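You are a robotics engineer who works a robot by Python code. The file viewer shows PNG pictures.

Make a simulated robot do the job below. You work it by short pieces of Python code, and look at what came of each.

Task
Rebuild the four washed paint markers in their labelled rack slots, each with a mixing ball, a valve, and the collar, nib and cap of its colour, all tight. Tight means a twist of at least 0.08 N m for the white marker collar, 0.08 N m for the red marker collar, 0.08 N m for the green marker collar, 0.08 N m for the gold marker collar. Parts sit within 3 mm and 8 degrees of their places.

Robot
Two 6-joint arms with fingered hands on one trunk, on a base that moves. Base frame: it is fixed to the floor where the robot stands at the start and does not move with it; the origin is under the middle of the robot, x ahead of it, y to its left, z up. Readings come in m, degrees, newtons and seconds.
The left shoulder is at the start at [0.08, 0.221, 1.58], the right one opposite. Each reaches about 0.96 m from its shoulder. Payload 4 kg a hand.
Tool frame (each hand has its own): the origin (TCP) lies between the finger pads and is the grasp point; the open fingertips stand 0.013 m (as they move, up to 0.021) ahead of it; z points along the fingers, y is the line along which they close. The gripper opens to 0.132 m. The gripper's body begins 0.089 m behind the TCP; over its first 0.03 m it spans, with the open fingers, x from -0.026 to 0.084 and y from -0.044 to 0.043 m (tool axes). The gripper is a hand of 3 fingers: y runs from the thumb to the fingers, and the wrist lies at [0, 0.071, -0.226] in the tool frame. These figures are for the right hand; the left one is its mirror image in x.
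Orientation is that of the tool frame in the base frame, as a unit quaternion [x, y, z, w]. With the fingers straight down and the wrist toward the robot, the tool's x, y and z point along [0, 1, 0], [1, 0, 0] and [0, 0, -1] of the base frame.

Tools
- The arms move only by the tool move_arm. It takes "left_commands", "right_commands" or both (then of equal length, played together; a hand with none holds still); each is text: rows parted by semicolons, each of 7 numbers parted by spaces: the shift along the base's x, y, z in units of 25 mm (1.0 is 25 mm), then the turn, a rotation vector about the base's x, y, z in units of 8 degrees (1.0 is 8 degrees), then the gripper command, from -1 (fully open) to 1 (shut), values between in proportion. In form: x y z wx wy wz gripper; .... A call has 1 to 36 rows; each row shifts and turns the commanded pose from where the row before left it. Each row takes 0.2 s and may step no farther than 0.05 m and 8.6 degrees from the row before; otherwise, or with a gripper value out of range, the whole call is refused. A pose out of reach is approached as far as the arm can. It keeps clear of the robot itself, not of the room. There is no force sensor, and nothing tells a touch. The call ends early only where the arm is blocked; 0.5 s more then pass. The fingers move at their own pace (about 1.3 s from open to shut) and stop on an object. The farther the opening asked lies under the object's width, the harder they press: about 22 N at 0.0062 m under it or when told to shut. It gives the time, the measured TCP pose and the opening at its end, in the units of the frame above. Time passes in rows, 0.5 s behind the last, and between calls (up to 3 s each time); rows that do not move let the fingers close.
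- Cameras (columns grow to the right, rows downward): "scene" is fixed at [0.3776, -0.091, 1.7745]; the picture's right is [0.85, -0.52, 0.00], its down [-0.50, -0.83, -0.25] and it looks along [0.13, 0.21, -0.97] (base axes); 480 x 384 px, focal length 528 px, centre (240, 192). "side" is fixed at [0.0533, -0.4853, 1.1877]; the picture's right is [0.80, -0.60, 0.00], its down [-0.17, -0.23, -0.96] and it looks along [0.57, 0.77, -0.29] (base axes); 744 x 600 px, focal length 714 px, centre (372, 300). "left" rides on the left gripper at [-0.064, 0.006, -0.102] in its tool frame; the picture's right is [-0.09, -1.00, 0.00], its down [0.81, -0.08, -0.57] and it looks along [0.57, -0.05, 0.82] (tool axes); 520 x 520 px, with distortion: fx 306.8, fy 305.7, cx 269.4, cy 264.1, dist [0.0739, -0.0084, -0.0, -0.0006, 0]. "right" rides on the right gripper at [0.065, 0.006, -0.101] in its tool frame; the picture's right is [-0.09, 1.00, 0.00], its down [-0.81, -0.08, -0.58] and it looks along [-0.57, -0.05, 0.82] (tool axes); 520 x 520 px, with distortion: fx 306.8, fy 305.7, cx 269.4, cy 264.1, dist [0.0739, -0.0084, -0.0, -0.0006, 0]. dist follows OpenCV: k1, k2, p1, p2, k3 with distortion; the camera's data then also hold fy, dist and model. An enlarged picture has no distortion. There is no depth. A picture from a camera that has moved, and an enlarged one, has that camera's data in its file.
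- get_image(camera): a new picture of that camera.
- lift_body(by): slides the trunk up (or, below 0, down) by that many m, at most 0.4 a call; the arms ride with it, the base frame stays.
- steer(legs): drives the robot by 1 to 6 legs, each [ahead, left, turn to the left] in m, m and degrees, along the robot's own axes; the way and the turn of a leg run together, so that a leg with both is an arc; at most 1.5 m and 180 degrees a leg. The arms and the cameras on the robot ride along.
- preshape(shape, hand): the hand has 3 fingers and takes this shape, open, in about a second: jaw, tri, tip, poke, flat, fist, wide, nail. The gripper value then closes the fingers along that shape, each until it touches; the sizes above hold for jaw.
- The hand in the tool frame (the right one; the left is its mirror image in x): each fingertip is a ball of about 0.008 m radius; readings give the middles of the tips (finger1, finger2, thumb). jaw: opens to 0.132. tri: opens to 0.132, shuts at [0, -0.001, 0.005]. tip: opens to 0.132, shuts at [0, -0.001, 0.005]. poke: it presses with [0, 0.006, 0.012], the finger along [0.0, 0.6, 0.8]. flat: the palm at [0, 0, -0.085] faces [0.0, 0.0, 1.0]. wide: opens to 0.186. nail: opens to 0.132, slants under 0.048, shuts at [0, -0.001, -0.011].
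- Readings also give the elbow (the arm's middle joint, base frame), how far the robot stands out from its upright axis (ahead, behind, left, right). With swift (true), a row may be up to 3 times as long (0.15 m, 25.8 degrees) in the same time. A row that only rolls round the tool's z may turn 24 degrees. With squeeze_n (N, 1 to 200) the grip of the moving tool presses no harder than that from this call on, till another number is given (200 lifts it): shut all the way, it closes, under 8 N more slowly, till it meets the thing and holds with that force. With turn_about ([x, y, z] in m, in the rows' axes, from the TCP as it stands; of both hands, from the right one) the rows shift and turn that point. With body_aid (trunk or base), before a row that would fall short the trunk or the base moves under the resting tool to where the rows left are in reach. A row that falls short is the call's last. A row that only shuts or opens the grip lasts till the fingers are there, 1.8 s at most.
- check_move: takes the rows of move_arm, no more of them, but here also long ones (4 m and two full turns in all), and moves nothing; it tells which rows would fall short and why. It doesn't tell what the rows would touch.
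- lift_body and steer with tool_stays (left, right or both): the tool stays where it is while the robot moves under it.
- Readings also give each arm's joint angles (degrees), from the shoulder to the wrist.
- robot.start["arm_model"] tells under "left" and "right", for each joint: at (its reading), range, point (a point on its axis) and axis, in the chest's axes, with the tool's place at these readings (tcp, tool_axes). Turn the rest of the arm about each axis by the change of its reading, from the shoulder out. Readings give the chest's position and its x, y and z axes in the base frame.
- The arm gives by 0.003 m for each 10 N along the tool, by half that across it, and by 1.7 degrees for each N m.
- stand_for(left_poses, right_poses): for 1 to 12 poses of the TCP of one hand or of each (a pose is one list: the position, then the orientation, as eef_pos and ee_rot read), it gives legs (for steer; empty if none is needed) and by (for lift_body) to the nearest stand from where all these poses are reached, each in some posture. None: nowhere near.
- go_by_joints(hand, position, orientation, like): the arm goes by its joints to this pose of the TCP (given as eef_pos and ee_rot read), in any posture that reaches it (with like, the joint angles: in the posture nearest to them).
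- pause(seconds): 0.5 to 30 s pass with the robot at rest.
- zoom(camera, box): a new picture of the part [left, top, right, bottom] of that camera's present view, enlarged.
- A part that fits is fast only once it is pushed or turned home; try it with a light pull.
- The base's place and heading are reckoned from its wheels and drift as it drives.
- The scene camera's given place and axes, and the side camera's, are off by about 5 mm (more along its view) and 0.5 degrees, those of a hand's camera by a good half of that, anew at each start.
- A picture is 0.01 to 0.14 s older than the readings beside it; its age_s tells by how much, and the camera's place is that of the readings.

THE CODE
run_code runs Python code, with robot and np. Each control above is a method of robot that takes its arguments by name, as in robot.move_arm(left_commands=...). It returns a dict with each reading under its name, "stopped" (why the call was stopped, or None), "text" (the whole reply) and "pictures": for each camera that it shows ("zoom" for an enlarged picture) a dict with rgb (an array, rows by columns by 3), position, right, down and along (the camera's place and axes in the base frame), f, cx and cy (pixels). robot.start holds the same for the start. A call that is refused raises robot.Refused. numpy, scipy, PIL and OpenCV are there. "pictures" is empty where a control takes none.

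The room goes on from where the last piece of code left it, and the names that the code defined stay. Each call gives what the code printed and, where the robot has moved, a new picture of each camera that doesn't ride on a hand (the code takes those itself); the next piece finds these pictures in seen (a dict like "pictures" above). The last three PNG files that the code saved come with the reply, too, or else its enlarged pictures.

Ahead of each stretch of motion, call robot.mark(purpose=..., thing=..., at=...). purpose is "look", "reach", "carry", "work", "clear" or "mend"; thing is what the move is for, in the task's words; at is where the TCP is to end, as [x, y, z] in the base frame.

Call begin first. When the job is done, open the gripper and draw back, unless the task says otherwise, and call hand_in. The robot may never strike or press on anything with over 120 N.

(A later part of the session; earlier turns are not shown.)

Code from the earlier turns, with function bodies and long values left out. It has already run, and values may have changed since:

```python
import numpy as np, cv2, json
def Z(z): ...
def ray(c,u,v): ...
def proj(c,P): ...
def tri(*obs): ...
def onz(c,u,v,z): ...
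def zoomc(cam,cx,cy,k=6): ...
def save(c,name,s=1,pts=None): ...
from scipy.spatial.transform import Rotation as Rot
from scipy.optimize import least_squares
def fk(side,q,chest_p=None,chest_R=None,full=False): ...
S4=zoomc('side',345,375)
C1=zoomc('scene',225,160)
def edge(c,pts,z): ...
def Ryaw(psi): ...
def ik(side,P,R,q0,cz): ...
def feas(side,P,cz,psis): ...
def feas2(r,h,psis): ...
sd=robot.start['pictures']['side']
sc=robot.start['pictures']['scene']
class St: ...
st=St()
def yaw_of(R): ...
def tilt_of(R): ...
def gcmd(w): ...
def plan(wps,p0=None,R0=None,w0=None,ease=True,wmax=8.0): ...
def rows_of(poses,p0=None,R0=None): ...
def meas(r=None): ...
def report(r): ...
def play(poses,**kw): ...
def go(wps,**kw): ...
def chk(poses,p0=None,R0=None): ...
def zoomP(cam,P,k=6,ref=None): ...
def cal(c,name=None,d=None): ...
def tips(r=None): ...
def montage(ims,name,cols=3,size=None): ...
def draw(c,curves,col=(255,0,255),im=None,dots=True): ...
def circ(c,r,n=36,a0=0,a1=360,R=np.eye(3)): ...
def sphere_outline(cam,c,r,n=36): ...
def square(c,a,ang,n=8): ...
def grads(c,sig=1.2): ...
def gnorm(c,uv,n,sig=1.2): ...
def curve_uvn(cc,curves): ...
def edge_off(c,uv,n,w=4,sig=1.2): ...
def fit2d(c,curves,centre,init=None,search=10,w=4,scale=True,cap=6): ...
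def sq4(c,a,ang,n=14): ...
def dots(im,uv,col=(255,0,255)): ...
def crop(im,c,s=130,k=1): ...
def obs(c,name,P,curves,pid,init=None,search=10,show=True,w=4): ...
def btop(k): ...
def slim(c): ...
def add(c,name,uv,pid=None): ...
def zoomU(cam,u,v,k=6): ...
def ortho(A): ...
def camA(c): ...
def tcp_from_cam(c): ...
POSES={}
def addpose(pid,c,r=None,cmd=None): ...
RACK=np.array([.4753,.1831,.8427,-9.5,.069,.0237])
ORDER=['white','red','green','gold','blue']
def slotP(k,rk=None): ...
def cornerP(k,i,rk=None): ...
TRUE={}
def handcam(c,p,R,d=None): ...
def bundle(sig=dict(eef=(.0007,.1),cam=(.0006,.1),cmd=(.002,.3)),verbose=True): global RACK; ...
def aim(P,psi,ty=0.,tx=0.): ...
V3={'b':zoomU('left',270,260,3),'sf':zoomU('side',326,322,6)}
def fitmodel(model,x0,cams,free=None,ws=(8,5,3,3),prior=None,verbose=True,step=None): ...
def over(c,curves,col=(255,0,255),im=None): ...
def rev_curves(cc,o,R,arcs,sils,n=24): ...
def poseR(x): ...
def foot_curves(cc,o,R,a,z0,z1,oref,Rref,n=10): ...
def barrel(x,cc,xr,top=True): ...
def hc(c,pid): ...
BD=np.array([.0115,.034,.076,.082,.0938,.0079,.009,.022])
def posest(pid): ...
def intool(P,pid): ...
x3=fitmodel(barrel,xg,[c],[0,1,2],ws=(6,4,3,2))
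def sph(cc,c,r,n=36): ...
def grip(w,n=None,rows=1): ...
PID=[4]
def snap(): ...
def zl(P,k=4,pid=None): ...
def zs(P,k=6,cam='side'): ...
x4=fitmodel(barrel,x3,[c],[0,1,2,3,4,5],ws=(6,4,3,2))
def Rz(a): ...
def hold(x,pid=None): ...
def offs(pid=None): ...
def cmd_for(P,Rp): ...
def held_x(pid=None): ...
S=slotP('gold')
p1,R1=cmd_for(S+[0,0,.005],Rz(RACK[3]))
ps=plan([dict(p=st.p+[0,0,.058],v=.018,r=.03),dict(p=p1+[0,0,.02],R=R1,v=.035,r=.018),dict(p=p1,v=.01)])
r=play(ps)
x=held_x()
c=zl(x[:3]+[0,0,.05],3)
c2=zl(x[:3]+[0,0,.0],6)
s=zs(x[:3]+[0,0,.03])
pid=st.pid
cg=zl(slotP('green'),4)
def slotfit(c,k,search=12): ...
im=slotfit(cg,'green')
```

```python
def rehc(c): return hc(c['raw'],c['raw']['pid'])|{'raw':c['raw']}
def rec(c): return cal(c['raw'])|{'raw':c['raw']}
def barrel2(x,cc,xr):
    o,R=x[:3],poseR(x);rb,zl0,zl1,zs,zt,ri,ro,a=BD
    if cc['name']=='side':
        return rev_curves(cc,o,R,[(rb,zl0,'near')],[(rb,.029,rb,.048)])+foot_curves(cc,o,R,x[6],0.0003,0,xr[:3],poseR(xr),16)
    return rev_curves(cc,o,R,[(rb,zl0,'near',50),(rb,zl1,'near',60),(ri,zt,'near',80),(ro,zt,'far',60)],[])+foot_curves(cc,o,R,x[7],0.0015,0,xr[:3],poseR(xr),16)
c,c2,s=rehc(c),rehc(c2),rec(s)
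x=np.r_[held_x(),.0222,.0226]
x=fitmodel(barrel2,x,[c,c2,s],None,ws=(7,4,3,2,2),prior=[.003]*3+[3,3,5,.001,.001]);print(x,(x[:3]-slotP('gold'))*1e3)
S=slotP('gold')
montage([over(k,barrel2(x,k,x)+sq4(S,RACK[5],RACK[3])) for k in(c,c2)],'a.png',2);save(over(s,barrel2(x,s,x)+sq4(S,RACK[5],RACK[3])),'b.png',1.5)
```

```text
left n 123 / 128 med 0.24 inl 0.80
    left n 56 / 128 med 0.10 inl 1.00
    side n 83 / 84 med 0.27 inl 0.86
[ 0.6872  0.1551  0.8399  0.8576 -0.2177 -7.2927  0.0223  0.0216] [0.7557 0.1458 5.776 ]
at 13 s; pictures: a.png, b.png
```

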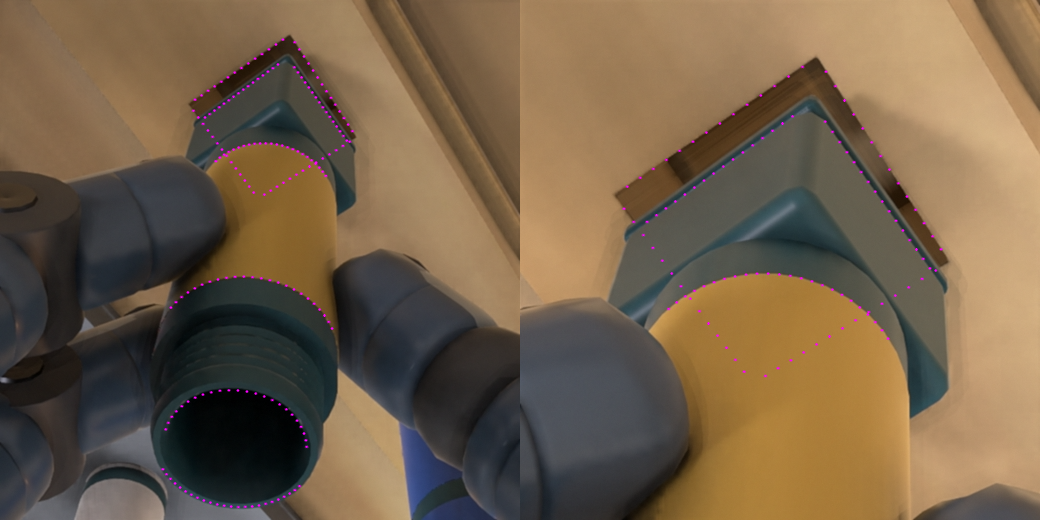

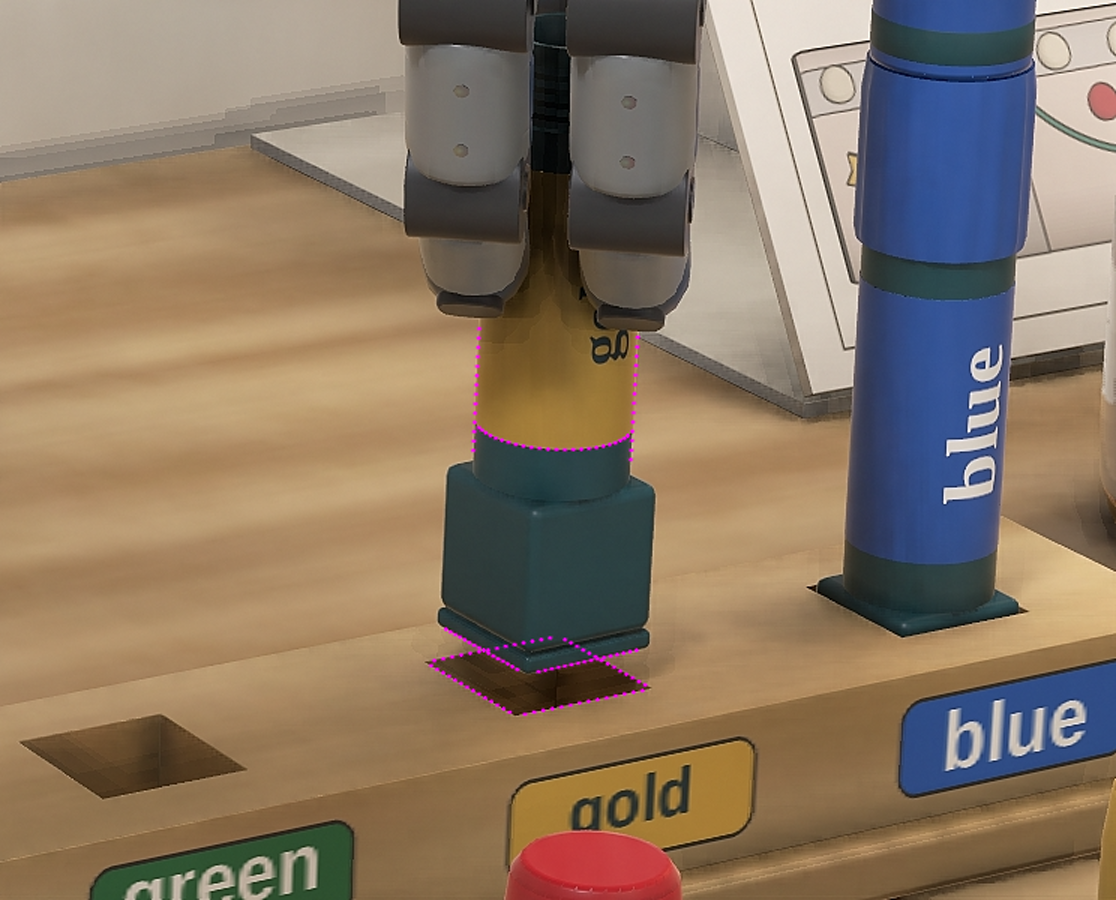

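```python
xb=fitmodel(lambda x,cc,xr:rev_curves(cc,x[:3],np.eye(3),[(.0115,.034,'near'),(.0115,.076,'near')],[]),slotP('blue')+[0,0,-.024],[s],[2],ws=(10,5,3));print('blue bottom',xb)
ZF=xb[2]
hold(x);offs()
pa,Ra=cmd_for(S+[0,0,.0025],Rz(RACK[3]));pb,_=cmd_for([S[0],S[1],S[2]-.004],Rz(RACK[3]));pc,_=cmd_for([S[0],S[1],ZF+.0002],Rz(RACK[3]))
print((pa-st.p)*1e3,np.degrees(Rot.from_matrix(Ra@st.R.T).as_rotvec()))
ps=[(pa,Ra,0),(pa+[0,0,-.001],Ra,0)]+plan([dict(p=pb,v=.003),dict(p=pc,v=.006)],p0=pa+[0,0,-.001],R0=Ra,ease=False)
r=play(ps);snap()
x=np.r_[held_x(),.0223,.0216];c=zl(x[:3]+[0,0,.05],3);s=zs(x[:3]+[0,0,.04])
montage([over(k,barrel2(x,k,x)) for k in(c,s)],'a.png',2)
```

```text
side n 46 / 48 med 0.30 inl 0.87
blue bottom [0.7555 0.1434 0.8103]
[-0.4592  0.8074 -3.2895] [-0.8476  0.2353 -2.2138]
t 15.0 stopped None pos [0.6897 0.1562 0.8877] err mm [-0.7 -0.4  9.5] yaw -140.98 rot err [-0.22 -0.3   0.2 ] w 0.0163 chest [0.0026, -0.0012, 1.4878] q [-10.3, 32.1, 0.0, 51.6, -31.5, -60.6, -120.4]
pose 6 [0.6893 0.156  0.8871] true-cmd [-1.1 -0.6  8.9]
at 15 s; pictures: scene, side, a.png
```

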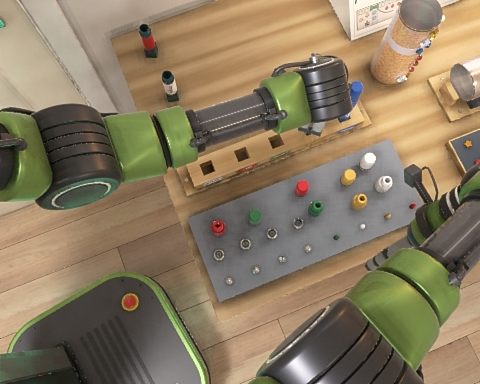

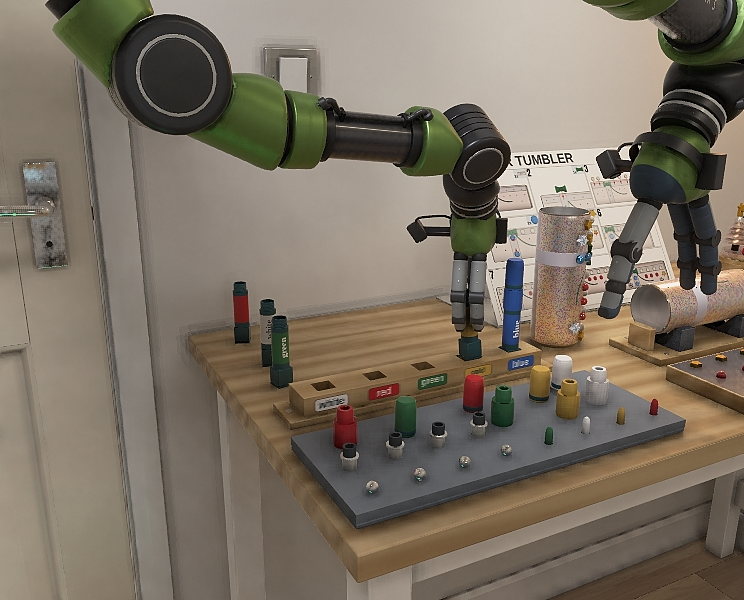

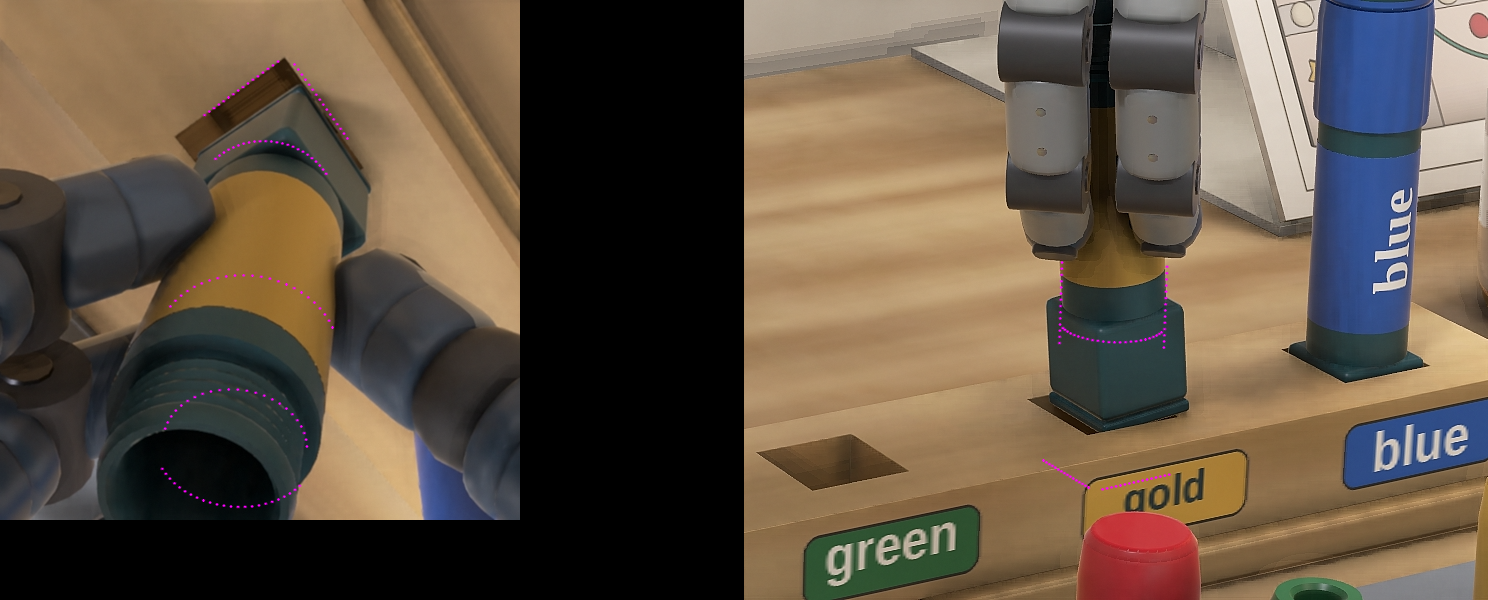

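```python
robot.mark(purpose='mend',thing='gold marker barrel',at=[0.688,0.155,0.892])
r=go([dict(p=st.p+[0,0,.014],v=.007)]);snap()
x=np.r_[held_x(),.0223,.0216];c=zl(x[:3]+[0,0,.07],2.5);s=zs(x[:3]+[0,0,.04]);cg=zl(slotP('green'),4)
montage([c,s],'a.png',2);save(over(cg,sq4(slotP('green'),RACK[5],RACK[3])),'b.png')
```

```text
t 16.0 stopped None pos [0.6886 0.1571 0.8917] err mm [-1.8  0.5 -0.5] yaw -140.98 rot err [-0.38 -0.1   0.2 ] w 0.0145 chest [0.0059, -0.0001, 1.4889] q [-10.3, 31.2, 0.0, 54.5, -31.0, -62.4, -121.6]
pose 7 [0.688  0.1571 0.8919] true-cmd [-2.4  0.5 -0.3]
at 16 s; pictures: scene, side, a.png, b.png
```

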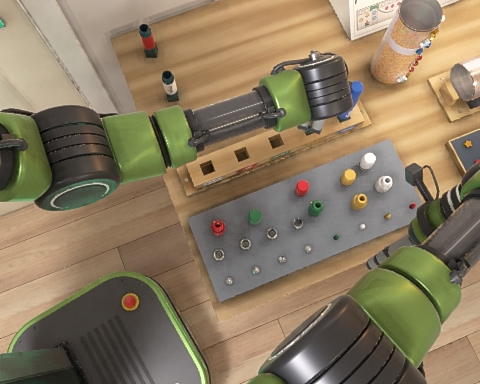

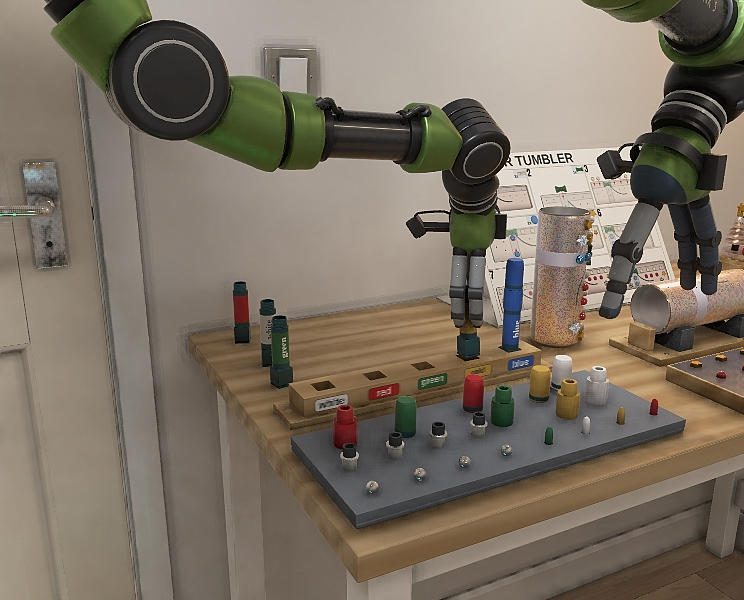

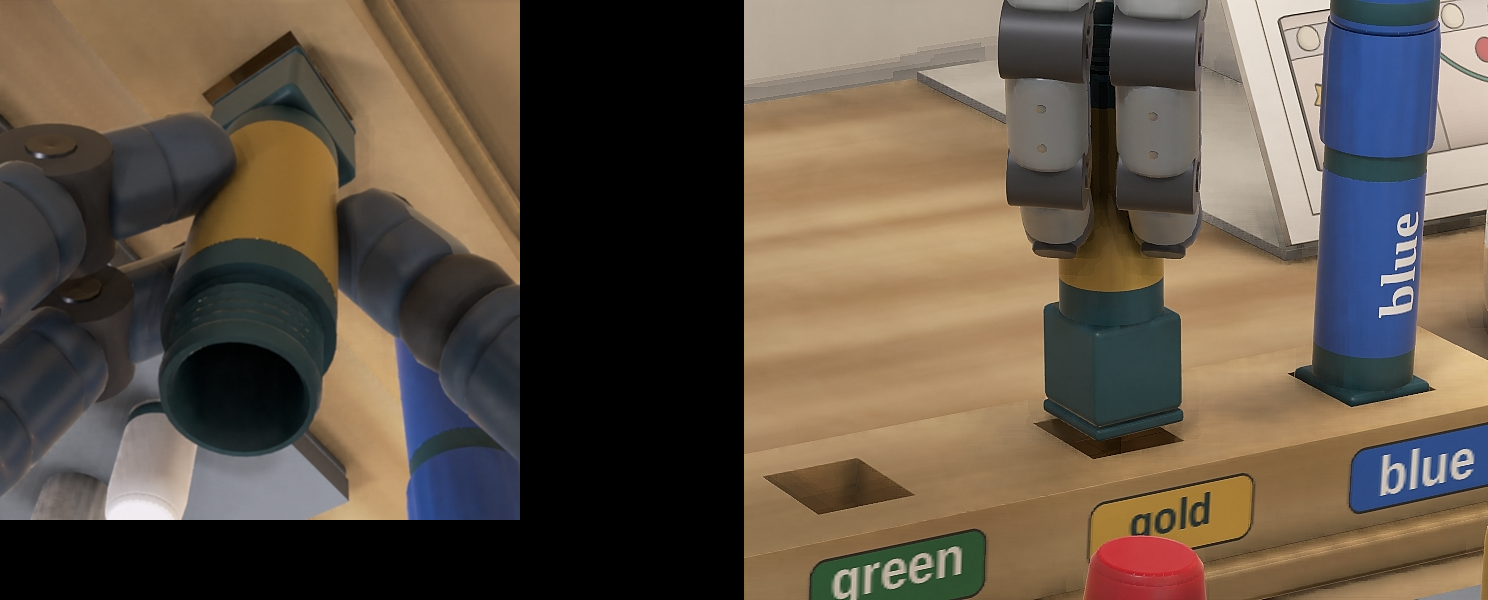

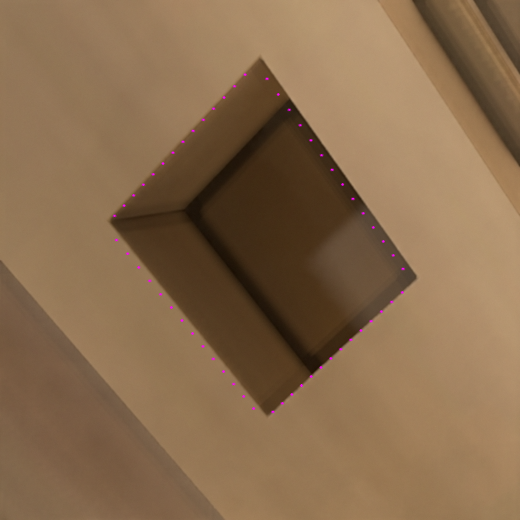

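```python
def locate(pid,items,ws=(8,5,3,2),sp=.0005,sr=.08):
    """items: list of (hand zoom, curves). refines TRUE[pid] against known world curves"""
    p0,R0=posest(pid);y=np.zeros(6)
    def T(y): return p0+y[:3],Rot.from_rotvec(np.radians(y[3:])).as_matrix()@R0
    for w in ws:
        E=[]
        for c,cv in items:
            cc=handcam(c,*T(y));uv,n=curve_uvn(cc,cv);d,ok,gm=edge_off(c,uv,n,2*w);H,W=c['rgb'].shape[:2]
            ok&=(uv.min(1)>4)&(uv[:,0]<W-4)&(uv[:,1]<H-4);E.append((uv+d[:,None]*n,n,ok*np.sqrt(np.minimum(gm,5)/5)/2))
        def f(y):
            r=[((np.concatenate([proj(handcam(c,*T(y)),P) for P in cv])-e)*n).sum(1)*wt for (c,cv),(e,n,wt) in zip(items,E)]
            return np.concatenate(r+[y/np.array([sp]*3+[sr]*3)*2])
        s=least_squares(f,y,loss='cauchy',f_scale=max(1,w/4),x_scale=[1e-3]*3+[.1]*3);y=s.x
    TRUE[pid]=T(y);r=s.fun[:-6];r=r[r!=0]
    print('locate',pid,np.round(y[:3]*1e3,2),np.round(y[3:],2),'med %.2f inl %.2f n %d'%(np.median(abs(r)),(abs(r)<.8).mean(),len(r)),'true-cmd',np.round((TRUE[pid][0]-POSES[pid]['cmd'][0])*1e3,2),np.round(np.degrees(Rot.from_matrix(TRUE[pid][1]@POSES[pid]['cmd'][1].T).as_rotvec()),2))
def score(model,x,cams,cap=5):
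    t=0
    for c in cams:
        uv,n=curve_uvn(c,model(x,c,x));t+=np.minimum(gnorm(c,uv,n,2.5),cap).sum()
    return t
def coarse(model,x,cams,span,n=1500,seed=0,rounds=4):
    rg=np.random.default_rng(seed);x=np.array(x,float);span=np.r_[span,np.zeros(len(x)-len(span))];best=[(score(model,x,cams),x)]
    for k in range(rounds):
        cand=[best[rg.integers(len(best))][1]+span*rg.uniform(-1,1,len(x))*.45**k for _ in range(n//rounds)]
        best=sorted(best+[(score(model,y,cams),y) for y in cand],key=lambda t:-t[0])[:6]
    return best[0][1]
def byclicks(x0,items,free,prior=None):
    x0=np.array(x0,float)
    def f(y):
        x=x0.copy();x[free]=y;r=[proj(c,fn(x,c))[0]-np.array(uv) for c,fn,uv in items]
        if prior is not None:r.append(((x-x0)/np.array(prior))[free])
        return np.concatenate(r)
    s=least_squares(f,x0[free],x_scale='jac');x=x0.copy();x[free]=s.x;return x
def onring(r,z,far=False):
    def fn(x,c):
        R=poseR(x);q=R.T@(c['position']-x[:3]);e=np.r_[q[:2]/np.hypot(*q[:2]),0]*(-1 if far else 1);return x[:3]+R@(r*e+[0,0,z])
    return fn
S=slotP('gold');gs=sq4(S,RACK[5],RACK[3])
locate(st.pid,[(cg,sq4(slotP('green'),RACK[5],RACK[3])),(c,[gs[0][:7],gs[3]])])
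c=rehc(c)
x=byclicks(np.r_[held_x(),.0223,.0216],[(c,onring(.0115,.034),(275,121)),(c,onring(.0115,.076),(252,239)),(c,onring(.0079,.0938),(240,343)),(s,onring(.0115,.034),(367,291))],[0,1,2,3,4])
x=fitmodel(barrel2,x,[c,s],[0,1,2,3,4,5],ws=(7,4,3,2,2),prior=[.003]*3+[3,3,5,.001,.001]);print(x,(x[:3]-S)*1e3)
montage([over(k,barrel2(x,k,x)+gs) for k in(c,s)],'a.png',2)
```

```text
locate 7 [-0.03 -0.73 -0.04] [-0.   -0.    0.01] med 0.23 inl 0.97 n 75 true-cmd [-2.43 -0.23 -0.3 ] [-0.38 -0.04  0.17]
    left n 118 / 128 med 0.25 inl 0.88
    side n 78 / 84 med 0.25 inl 0.92
[  0.6882   0.1556   0.8372  -1.6071  -2.673  -11.2014   0.0223   0.0216] [1.7734 0.6491 3.0171]
at 16 s; pictures: a.png
```

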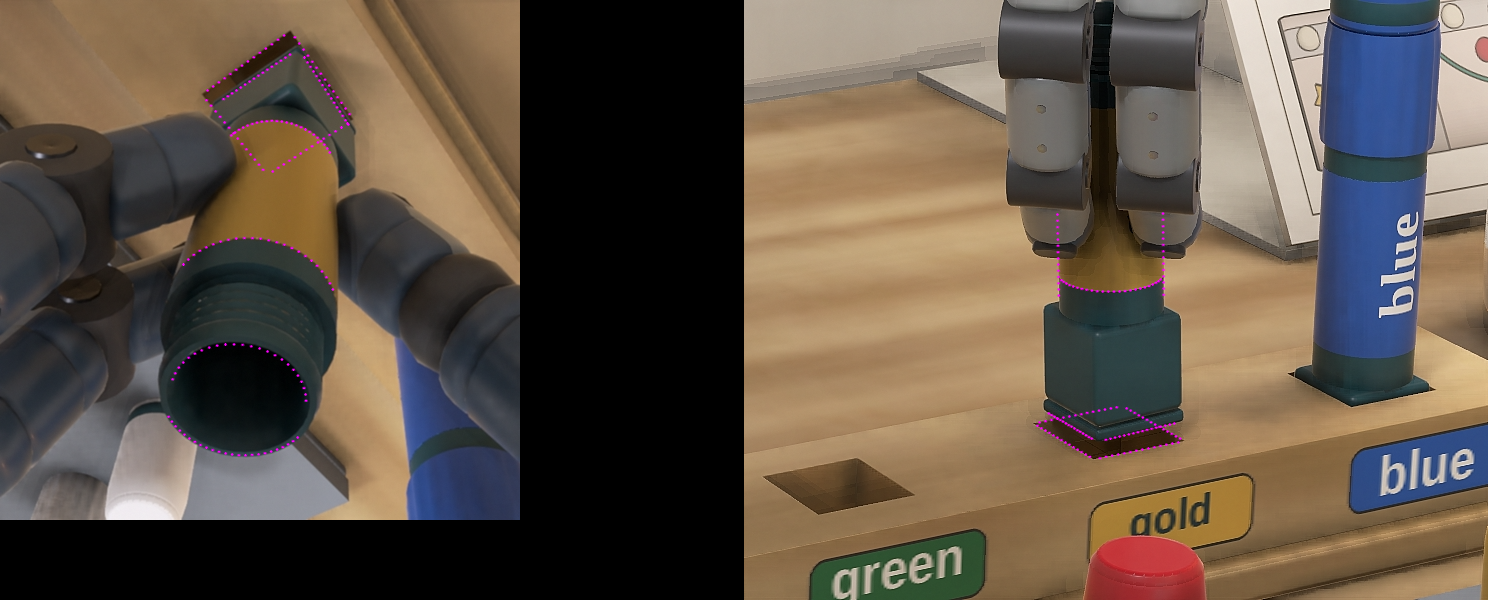

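```python
def slot_items(k,cg_name,c,cg):
    gs=sq4(slotP(k),RACK[5],RACK[3]);return [(cg,sq4(slotP(cg_name),RACK[5],RACK[3]))]
def meas_barrel(k,nb,show=True,ws=(7,4,3,2,2)):
    snap();x=np.r_[held_x(),.0223,.0216];S=slotP(k);gs=sq4(S,RACK[5],RACK[3])
    c=zl(x[:3]+[0,0,.07],2.5);c2=zl(x[:3]+[0,0,.005],6);s=zs(x[:3]+[0,0,.03])
    it=[(c2,[gs[0][:9],gs[3][3:]])] if x[2]>S[2]+.0005 else []
    if nb: it.append((zl(slotP(nb),4),sq4(slotP(nb),RACK[5],RACK[3])))
    if it: locate(st.pid,it)
    c,c2=rehc(c),rehc(c2)
    x=fitmodel(barrel2,x,[c,c2,s],[0,1,2,3,4,5],ws=ws,prior=[.003]*3+[3,3,5,.001,.001])
    print('barrel',x[:6],'off mm',np.round((x[:3]-S)*1e3,2),'yaw off %.2f'%(x[5]-RACK[3]))
    if show:
        montage([over(q,barrel2(x,q,x)+gs) for q in(c,c2)],'a.png',2);save(crop(over(s,barrel2(x,s,x)),proj(s,x[:3]+[0,0,.015])[0],150,3),'b.png')
    st.views=(c,c2,s);return x
hold(x);offs()
pa,Ra=cmd_for(S+[0,0,.0012],Rz(RACK[3]));print((pa-st.p)*1e3,np.degrees(Rot.from_matrix(Ra@st.R.T).as_rotvec()))
r=go([dict(p=pa,R=Ra,v=.003)])
x=meas_barrel('gold','green')
```

```text
[ 0.8006 -2.115  -1.8652] [1.5765 2.6805 1.7135]
t 17.5 stopped None pos [0.6898 0.1552 0.892 ] err mm [-1.4  0.7  1.7] yaw -139.23 rot err [-0.28  0.14  0.17] w 0.0147 chest [0.006, -0.0002, 1.489] q [-11.0, 34.9, 0.0, 48.1, -32.8, -64.1, -119.6]
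pose 8 [0.6889 0.1549 0.8915] true-cmd [-2.3  0.4  1.1]
locate 8 [-0.21  0.59 -1.05] [ 0.   -0.    0.54] med 0.31 inl 0.92 n 76 true-cmd [-2.47  0.99  0.07] [-0.21  0.25  0.69]
    left n 126 / 128 med 0.27 inl 0.69
    left n 56 / 128 med 0.12 inl 1.00
    side n 66 / 84 med 0.50 inl 0.79
barrel [ 0.6864  0.1568  0.8356  1.0132 -0.277  -8.7846] off mm [-0.02  1.81  1.43] yaw off 0.72
at 18 s; pictures: scene, side, a.png, b.png
```

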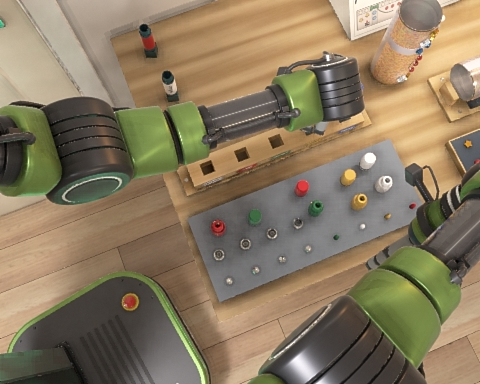

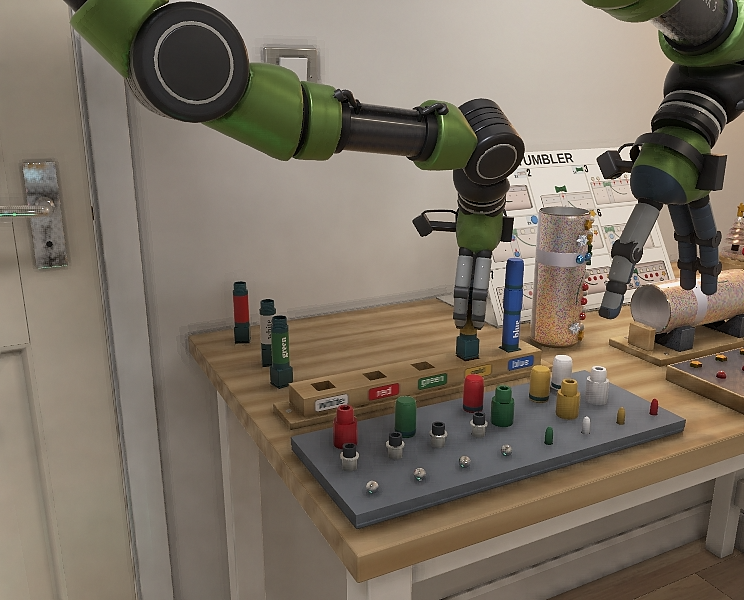

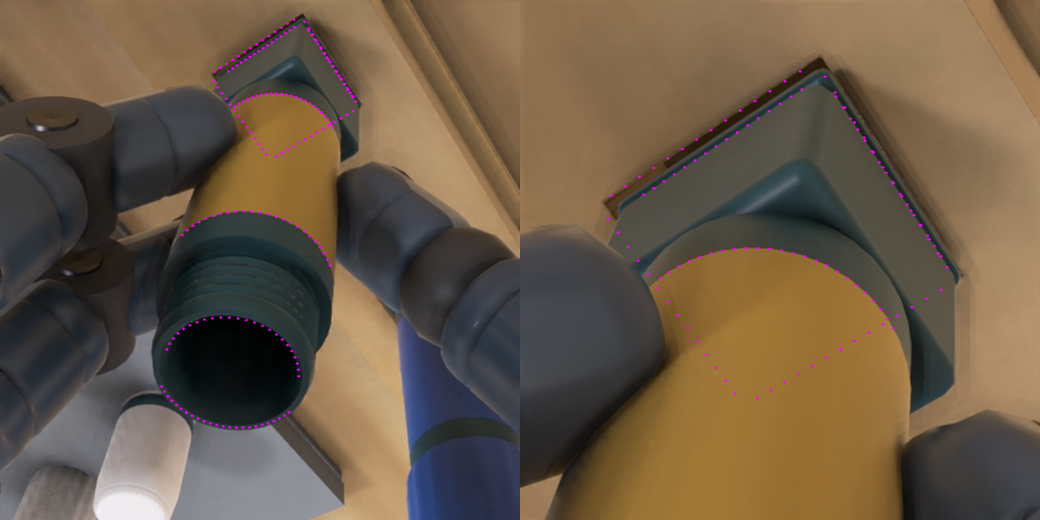

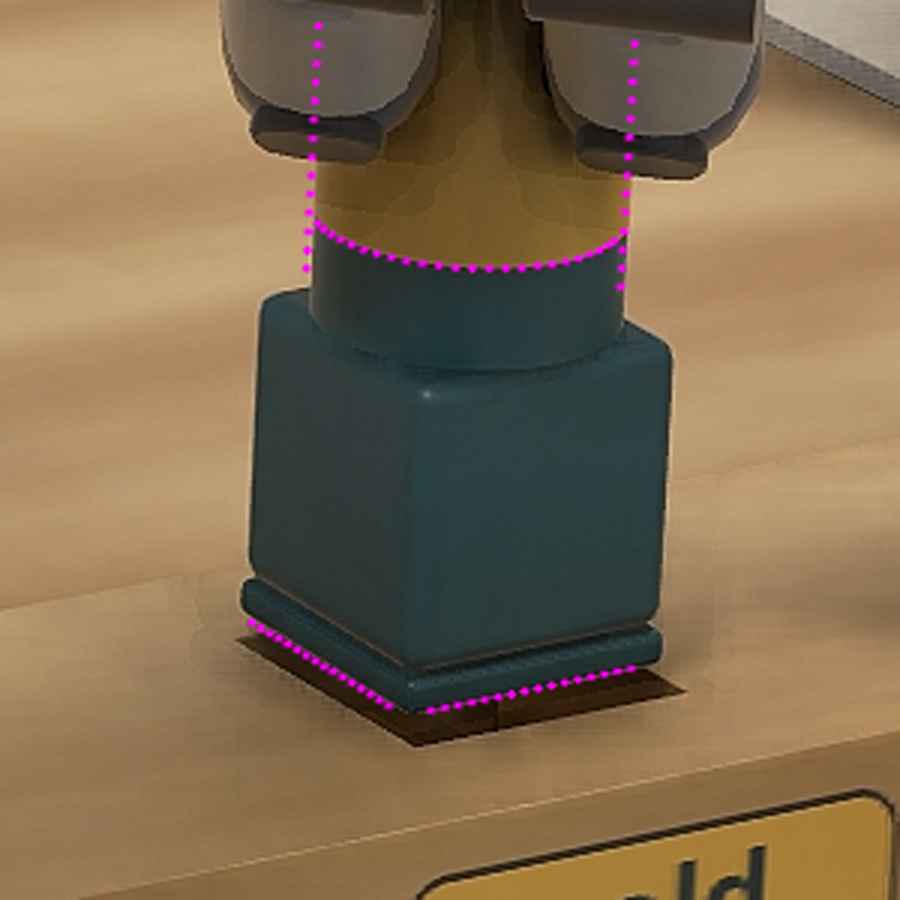

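```python
def rackuv(P): d=Rz(-RACK[3])@(np.array(P)-RACK[:3]);return d
def rackP(u,v,z=0): return RACK[:3]+Rz(RACK[3])@np.array([u,v,z])
for uv in((128,443),(35,351),(744,322),(744,214)): print(rackuv(onz(cal(S4),*uv,RACK[2])))
for uv in((5,417),(120,700),(960,49)): print(rackuv(onz(cal(C1),uv[0]/2,uv[1]/2,RACK[2])))
c,c2,s=st.views
cg=zl(slotP('green'),4)
locate(st.pid,[(cg,sq4(slotP('green'),RACK[5],RACK[3])),(c2,[gs[3][2:]])])
c,c2=rehc(c),rehc(c2)
x=fitmodel(barrel2,x,[c,c2,s],[0,1,2,3,4,5],ws=(4,3,2,2),prior=[.003]*3+[3,3,5,.001,.001])
print('barrel',x[:6],'off mm',np.round((x[:3]-S)*1e3,2),'yaw off %.2f'%(x[5]-RACK[3]))
save(over(c2,barrel2(x,c2,x)+gs),'a.png',2)
```

```text
[-0.0343 -0.0245  0.    ]
[-0.0348  0.025   0.    ]
[ 0.1013 -0.0268 -0.    ]
[0.1309 0.0252 0.    ]
[-0.0349  0.0249  0.    ]
[-0.0346 -0.0248  0.    ]
[0.1277 0.0252 0.    ]
locate 8 [-0.33 -0.1  -1.08] [-0. -0.  0.] med 0.24 inl 0.97 n 68 true-cmd [-2.59  0.3   0.04] [-0.21  0.25  0.15]
    left n 121 / 128 med 0.26 inl 0.76
    left n 56 / 128 med 0.11 inl 1.00
    side n 76 / 84 med 0.25 inl 0.96
barrel [ 0.6863  0.1562  0.8358  0.9681 -0.3026 -9.3647] off mm [-0.19  1.2   1.66] yaw off 0.14
at 18 s; pictures: a.png
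```

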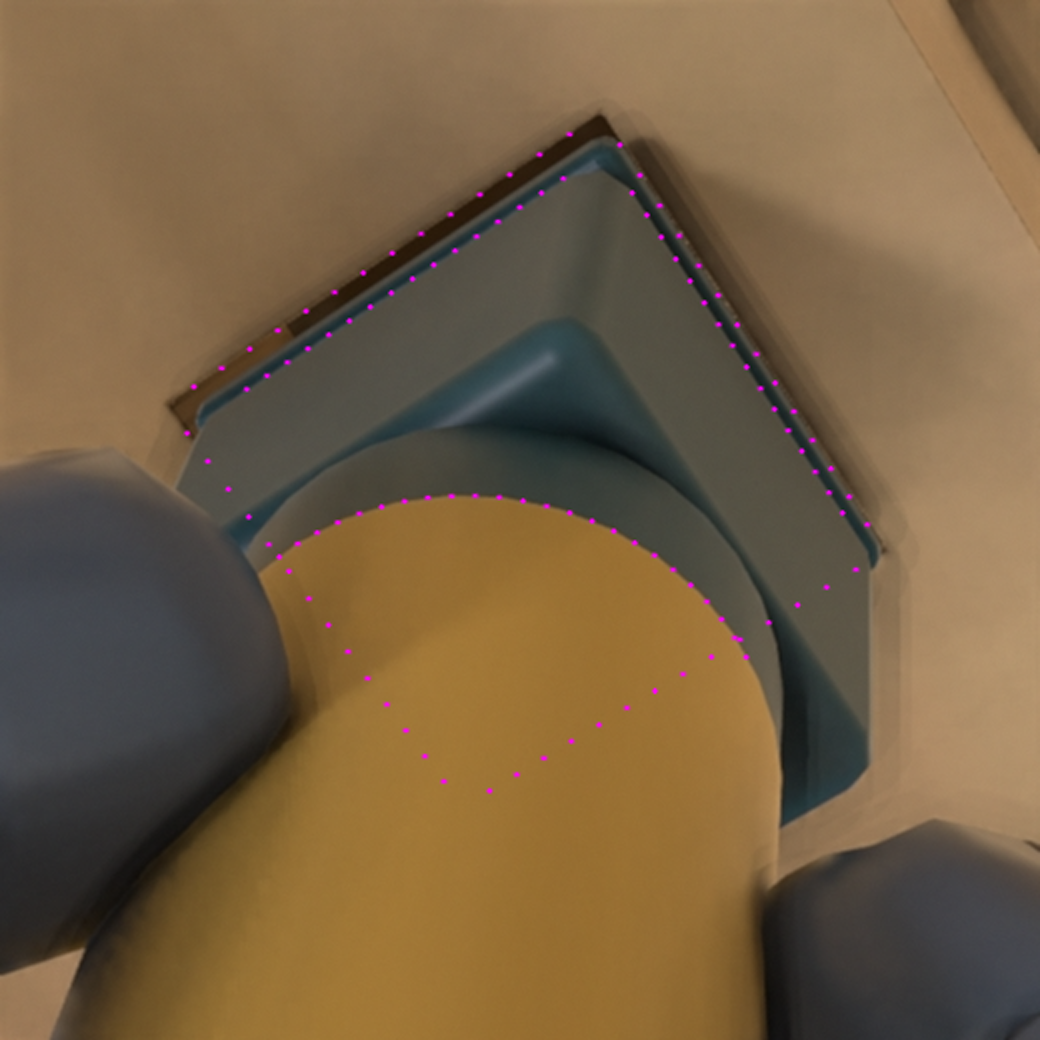

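```python
def meas_barrel(k,nb,show=True,ws=(6,4,3,2,2)):
    snap();x=np.r_[held_x(),.0223,.0216];S=slotP(k);gs=sq4(S,RACK[5],RACK[3]);u=ORDER.index(k)*RACK[4]
    c=zl(x[:3]+[0,0,.07],2.5);c2=zl(x[:3]+[0,0,.005],6);s=zs(x[:3]+[0,0,.03])
    it=[]
    if nb: it.append((zl(slotP(nb),4),sq4(slotP(nb),RACK[5],RACK[3])))
    cb=zl(rackP(u-.012,0),2.5);it.append((cb,[np.linspace(rackP(u-.033,-.025),rackP(u-.015,-.025),10),np.linspace(rackP(u-.033,.025),rackP(u+.02,.025),16)]))
    if u==0: it.append((cb,[np.linspace(rackP(-.035,-.022),rackP(-.035,.022),14)]))
    locate(st.pid,it,ws=(6,4,2,2))
    c,c2=rehc(c),rehc(c2)
    x=fitmodel(barrel2,x,[c,c2,s],[0,1,2,3,4,5],ws=ws,prior=[.003]*3+[3,3,5,.001,.001])
    print('barrel',x[:6],'off mm',np.round((x[:3]-S)*1e3,2),'yaw off %.2f'%(x[5]-RACK[3]))
    if show:
        montage([over(c,barrel2(x,c,x)),over(c2,barrel2(x,c2,x)+gs),over(rehc(cb),sum([i[1] for i in it],[]))],'a.png',3);save(crop(over(s,barrel2(x,s,x)),proj(s,x[:3]+[0,0,.015])[0],150,2.5),'b.png')
    st.views=(c,c2,s);return x
hold(x)
r=play([(st.p+np.r_[S[:2]-x[:2],-.0006],st.R,0)])
x=meas_barrel('gold','green')
```

```text
t 18.3 stopped None pos [0.6901 0.1541 0.8907] err mm [-1.3  0.8  1. ] yaw -139.23 rot err [-0.28  0.14  0.17] w 0.0146 chest [0.0062, -0.0002, 1.489] q [-11.0, 35.2, 0.0, 47.6, -32.9, -64.0, -119.4]
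pose 9 [0.6898 0.154  0.8908] true-cmd [-1.6  0.7  1. ]
locate 9 [-0.06 -0.   -0.79] [-0.   -0.    0.01] med 0.14 inl 1.00 n 82 true-cmd [-1.66  0.68  0.24] [-0.27  0.24  0.13]
    left n 114 / 128 med 0.25 inl 0.79
    left n 56 / 128 med 0.11 inl 1.00
    side n 74 / 84 med 0.25 inl 0.93
barrel [ 0.6874  0.1552  0.8352  0.9387 -0.3018 -9.461 ] off mm [0.96 0.28 1.05] yaw off 0.04
at 18 s; pictures: scene, side, a.png, b.png
```

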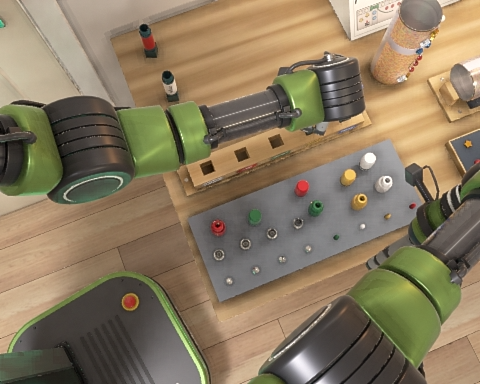

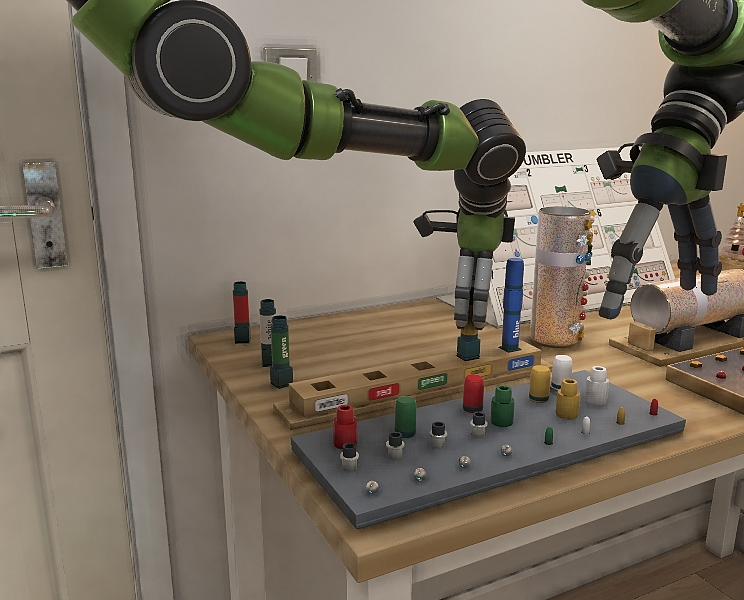

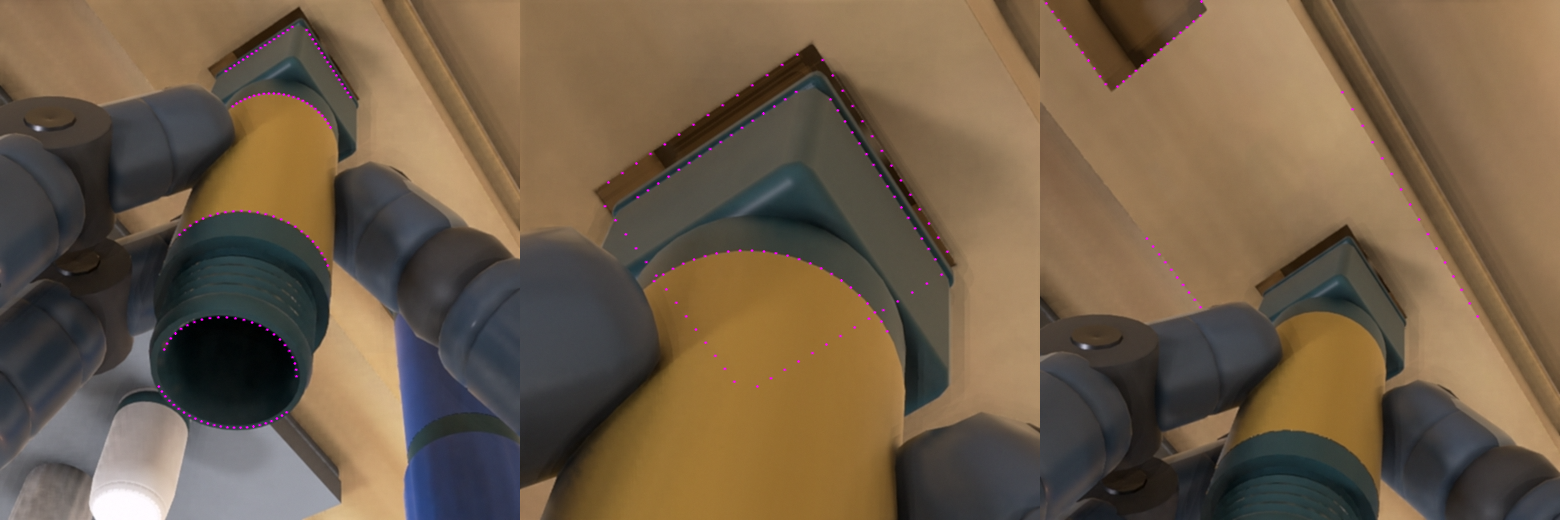

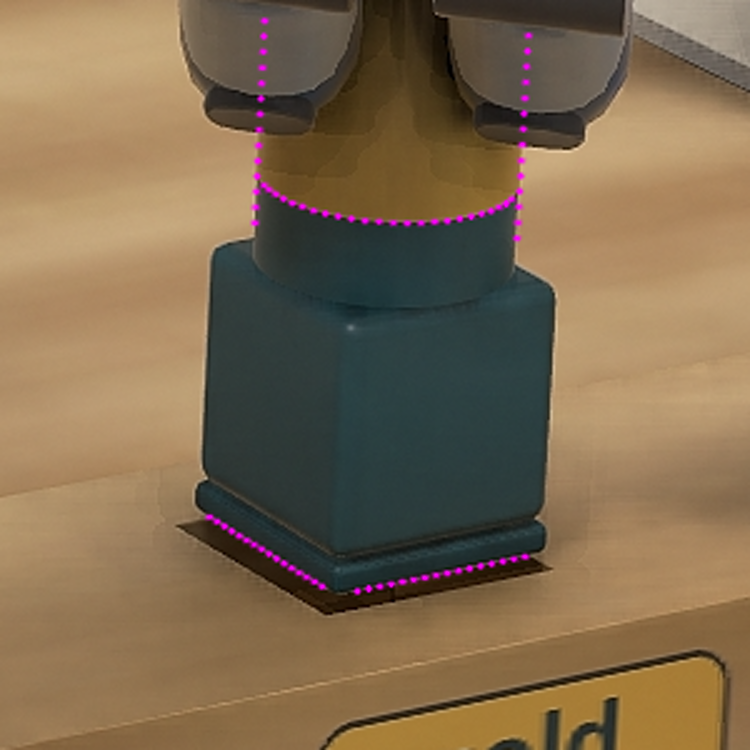

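```python
r=robot.pause(seconds=0.6);st.last=r;report(r)
x=meas_barrel('gold','green',show=False)
```

```text
t 18.9 stopped None pos [0.6898 0.154  0.8908] err mm [-1.6  0.7  1.1] yaw -139.23 rot err [-0.28  0.14  0.17] w 0.0146 chest [0.0061, -0.0002, 1.489] q [-11.0, 35.1, 0.0, 47.7, -32.9, -64.0, -119.4]
pose 10 [0.6895 0.1539 0.8909] true-cmd [-1.9  0.6  1.1]
locate 10 [-0.01 -0.06 -0.59] [-0.   -0.01  0.01] med 0.24 inl 1.00 n 82 true-cmd [-1.87  0.56  0.54] [-0.27  0.24  0.13]
    left n 120 / 128 med 0.25 inl 0.77
    left n 56 / 128 med 0.01 inl 1.00
    side n 75 / 84 med 0.25 inl 0.96
barrel [ 0.6867  0.1552  0.8357  0.8452  0.4639 -9.5157] off mm [0.22 0.25 1.57] yaw off -0.01
at 19 s; pictures: scene, side, 107_zoom.png, 108_zoom.png, 109_zoom.png
```

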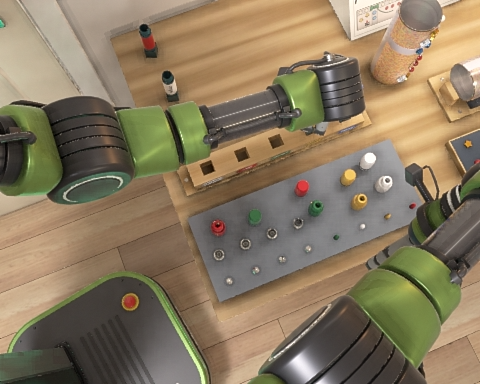

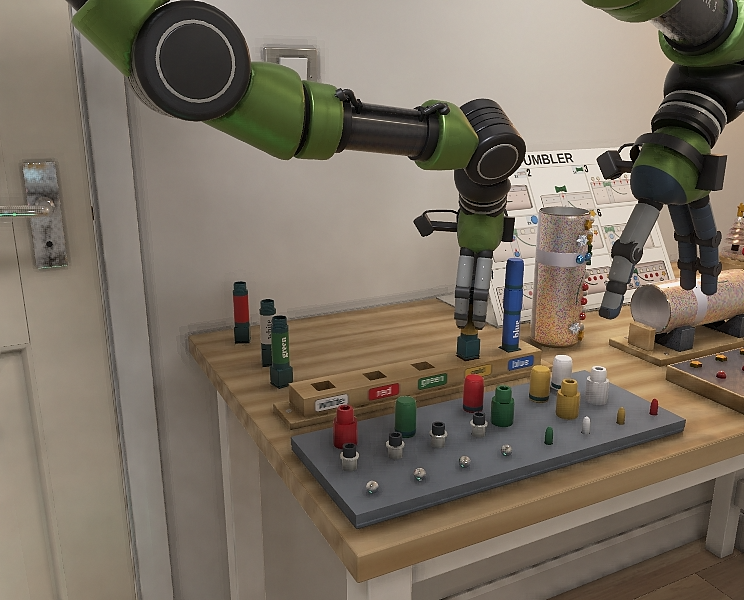

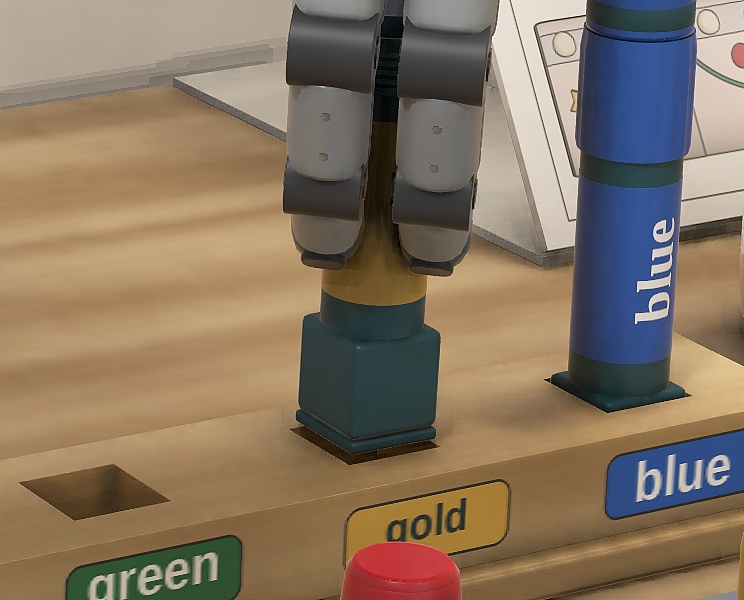

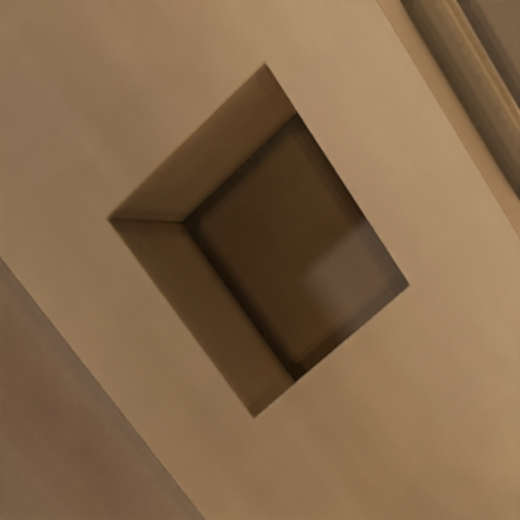

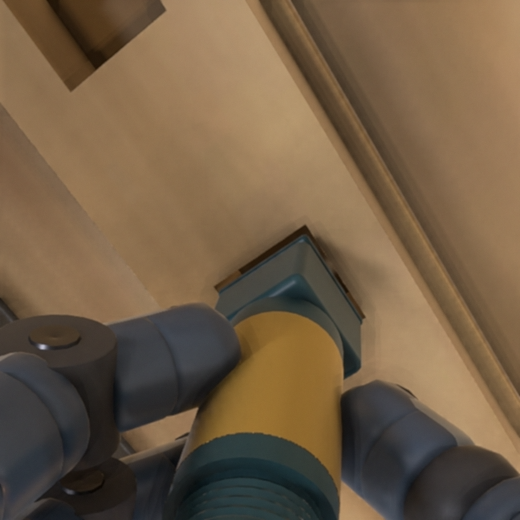

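```python
hold(x)
p=st.p+np.r_[S[:2]-x[:2],0]
r=play([(p+[0,0,-.0012],st.R,0),(p+[0,0,-.0025],st.R,0),(p+[0,0,-.0038],st.R,0)])
x=meas_barrel('gold','green')
```

```text
t 19.8 stopped None pos [0.6906 0.1549 0.8862] err mm [-0.6  1.9  0.3] yaw -139.23 rot err [-0.28  0.14  0.17] w 0.0146 chest [0.0061, -0.0002, 1.489] q [-11.1, 35.4, 0.0, 46.5, -33.1, -63.3, -118.8]
pose 11 [0.6897 0.1546 0.8865] true-cmd [-1.5  1.6  0.5]
locate 11 [-0.59 -1.48 -0.63] [-0.   -0.    0.01] med 0.25 inl 1.00 n 82 true-cmd [-2.05  0.09 -0.08] [-0.23  0.24  0.16]
    left n 108 / 128 med 0.13 inl 0.78
    left n 40 / 128 med 0.14 inl 0.93
    side n 53 / 84 med 0.46 inl 0.62
barrel [ 0.6864  0.1562  0.8316  2.1097  0.3187 -9.3889] off mm [-0.01  1.28 -2.56] yaw off 0.12
at 20 s; pictures: scene, side, a.png, b.png
```

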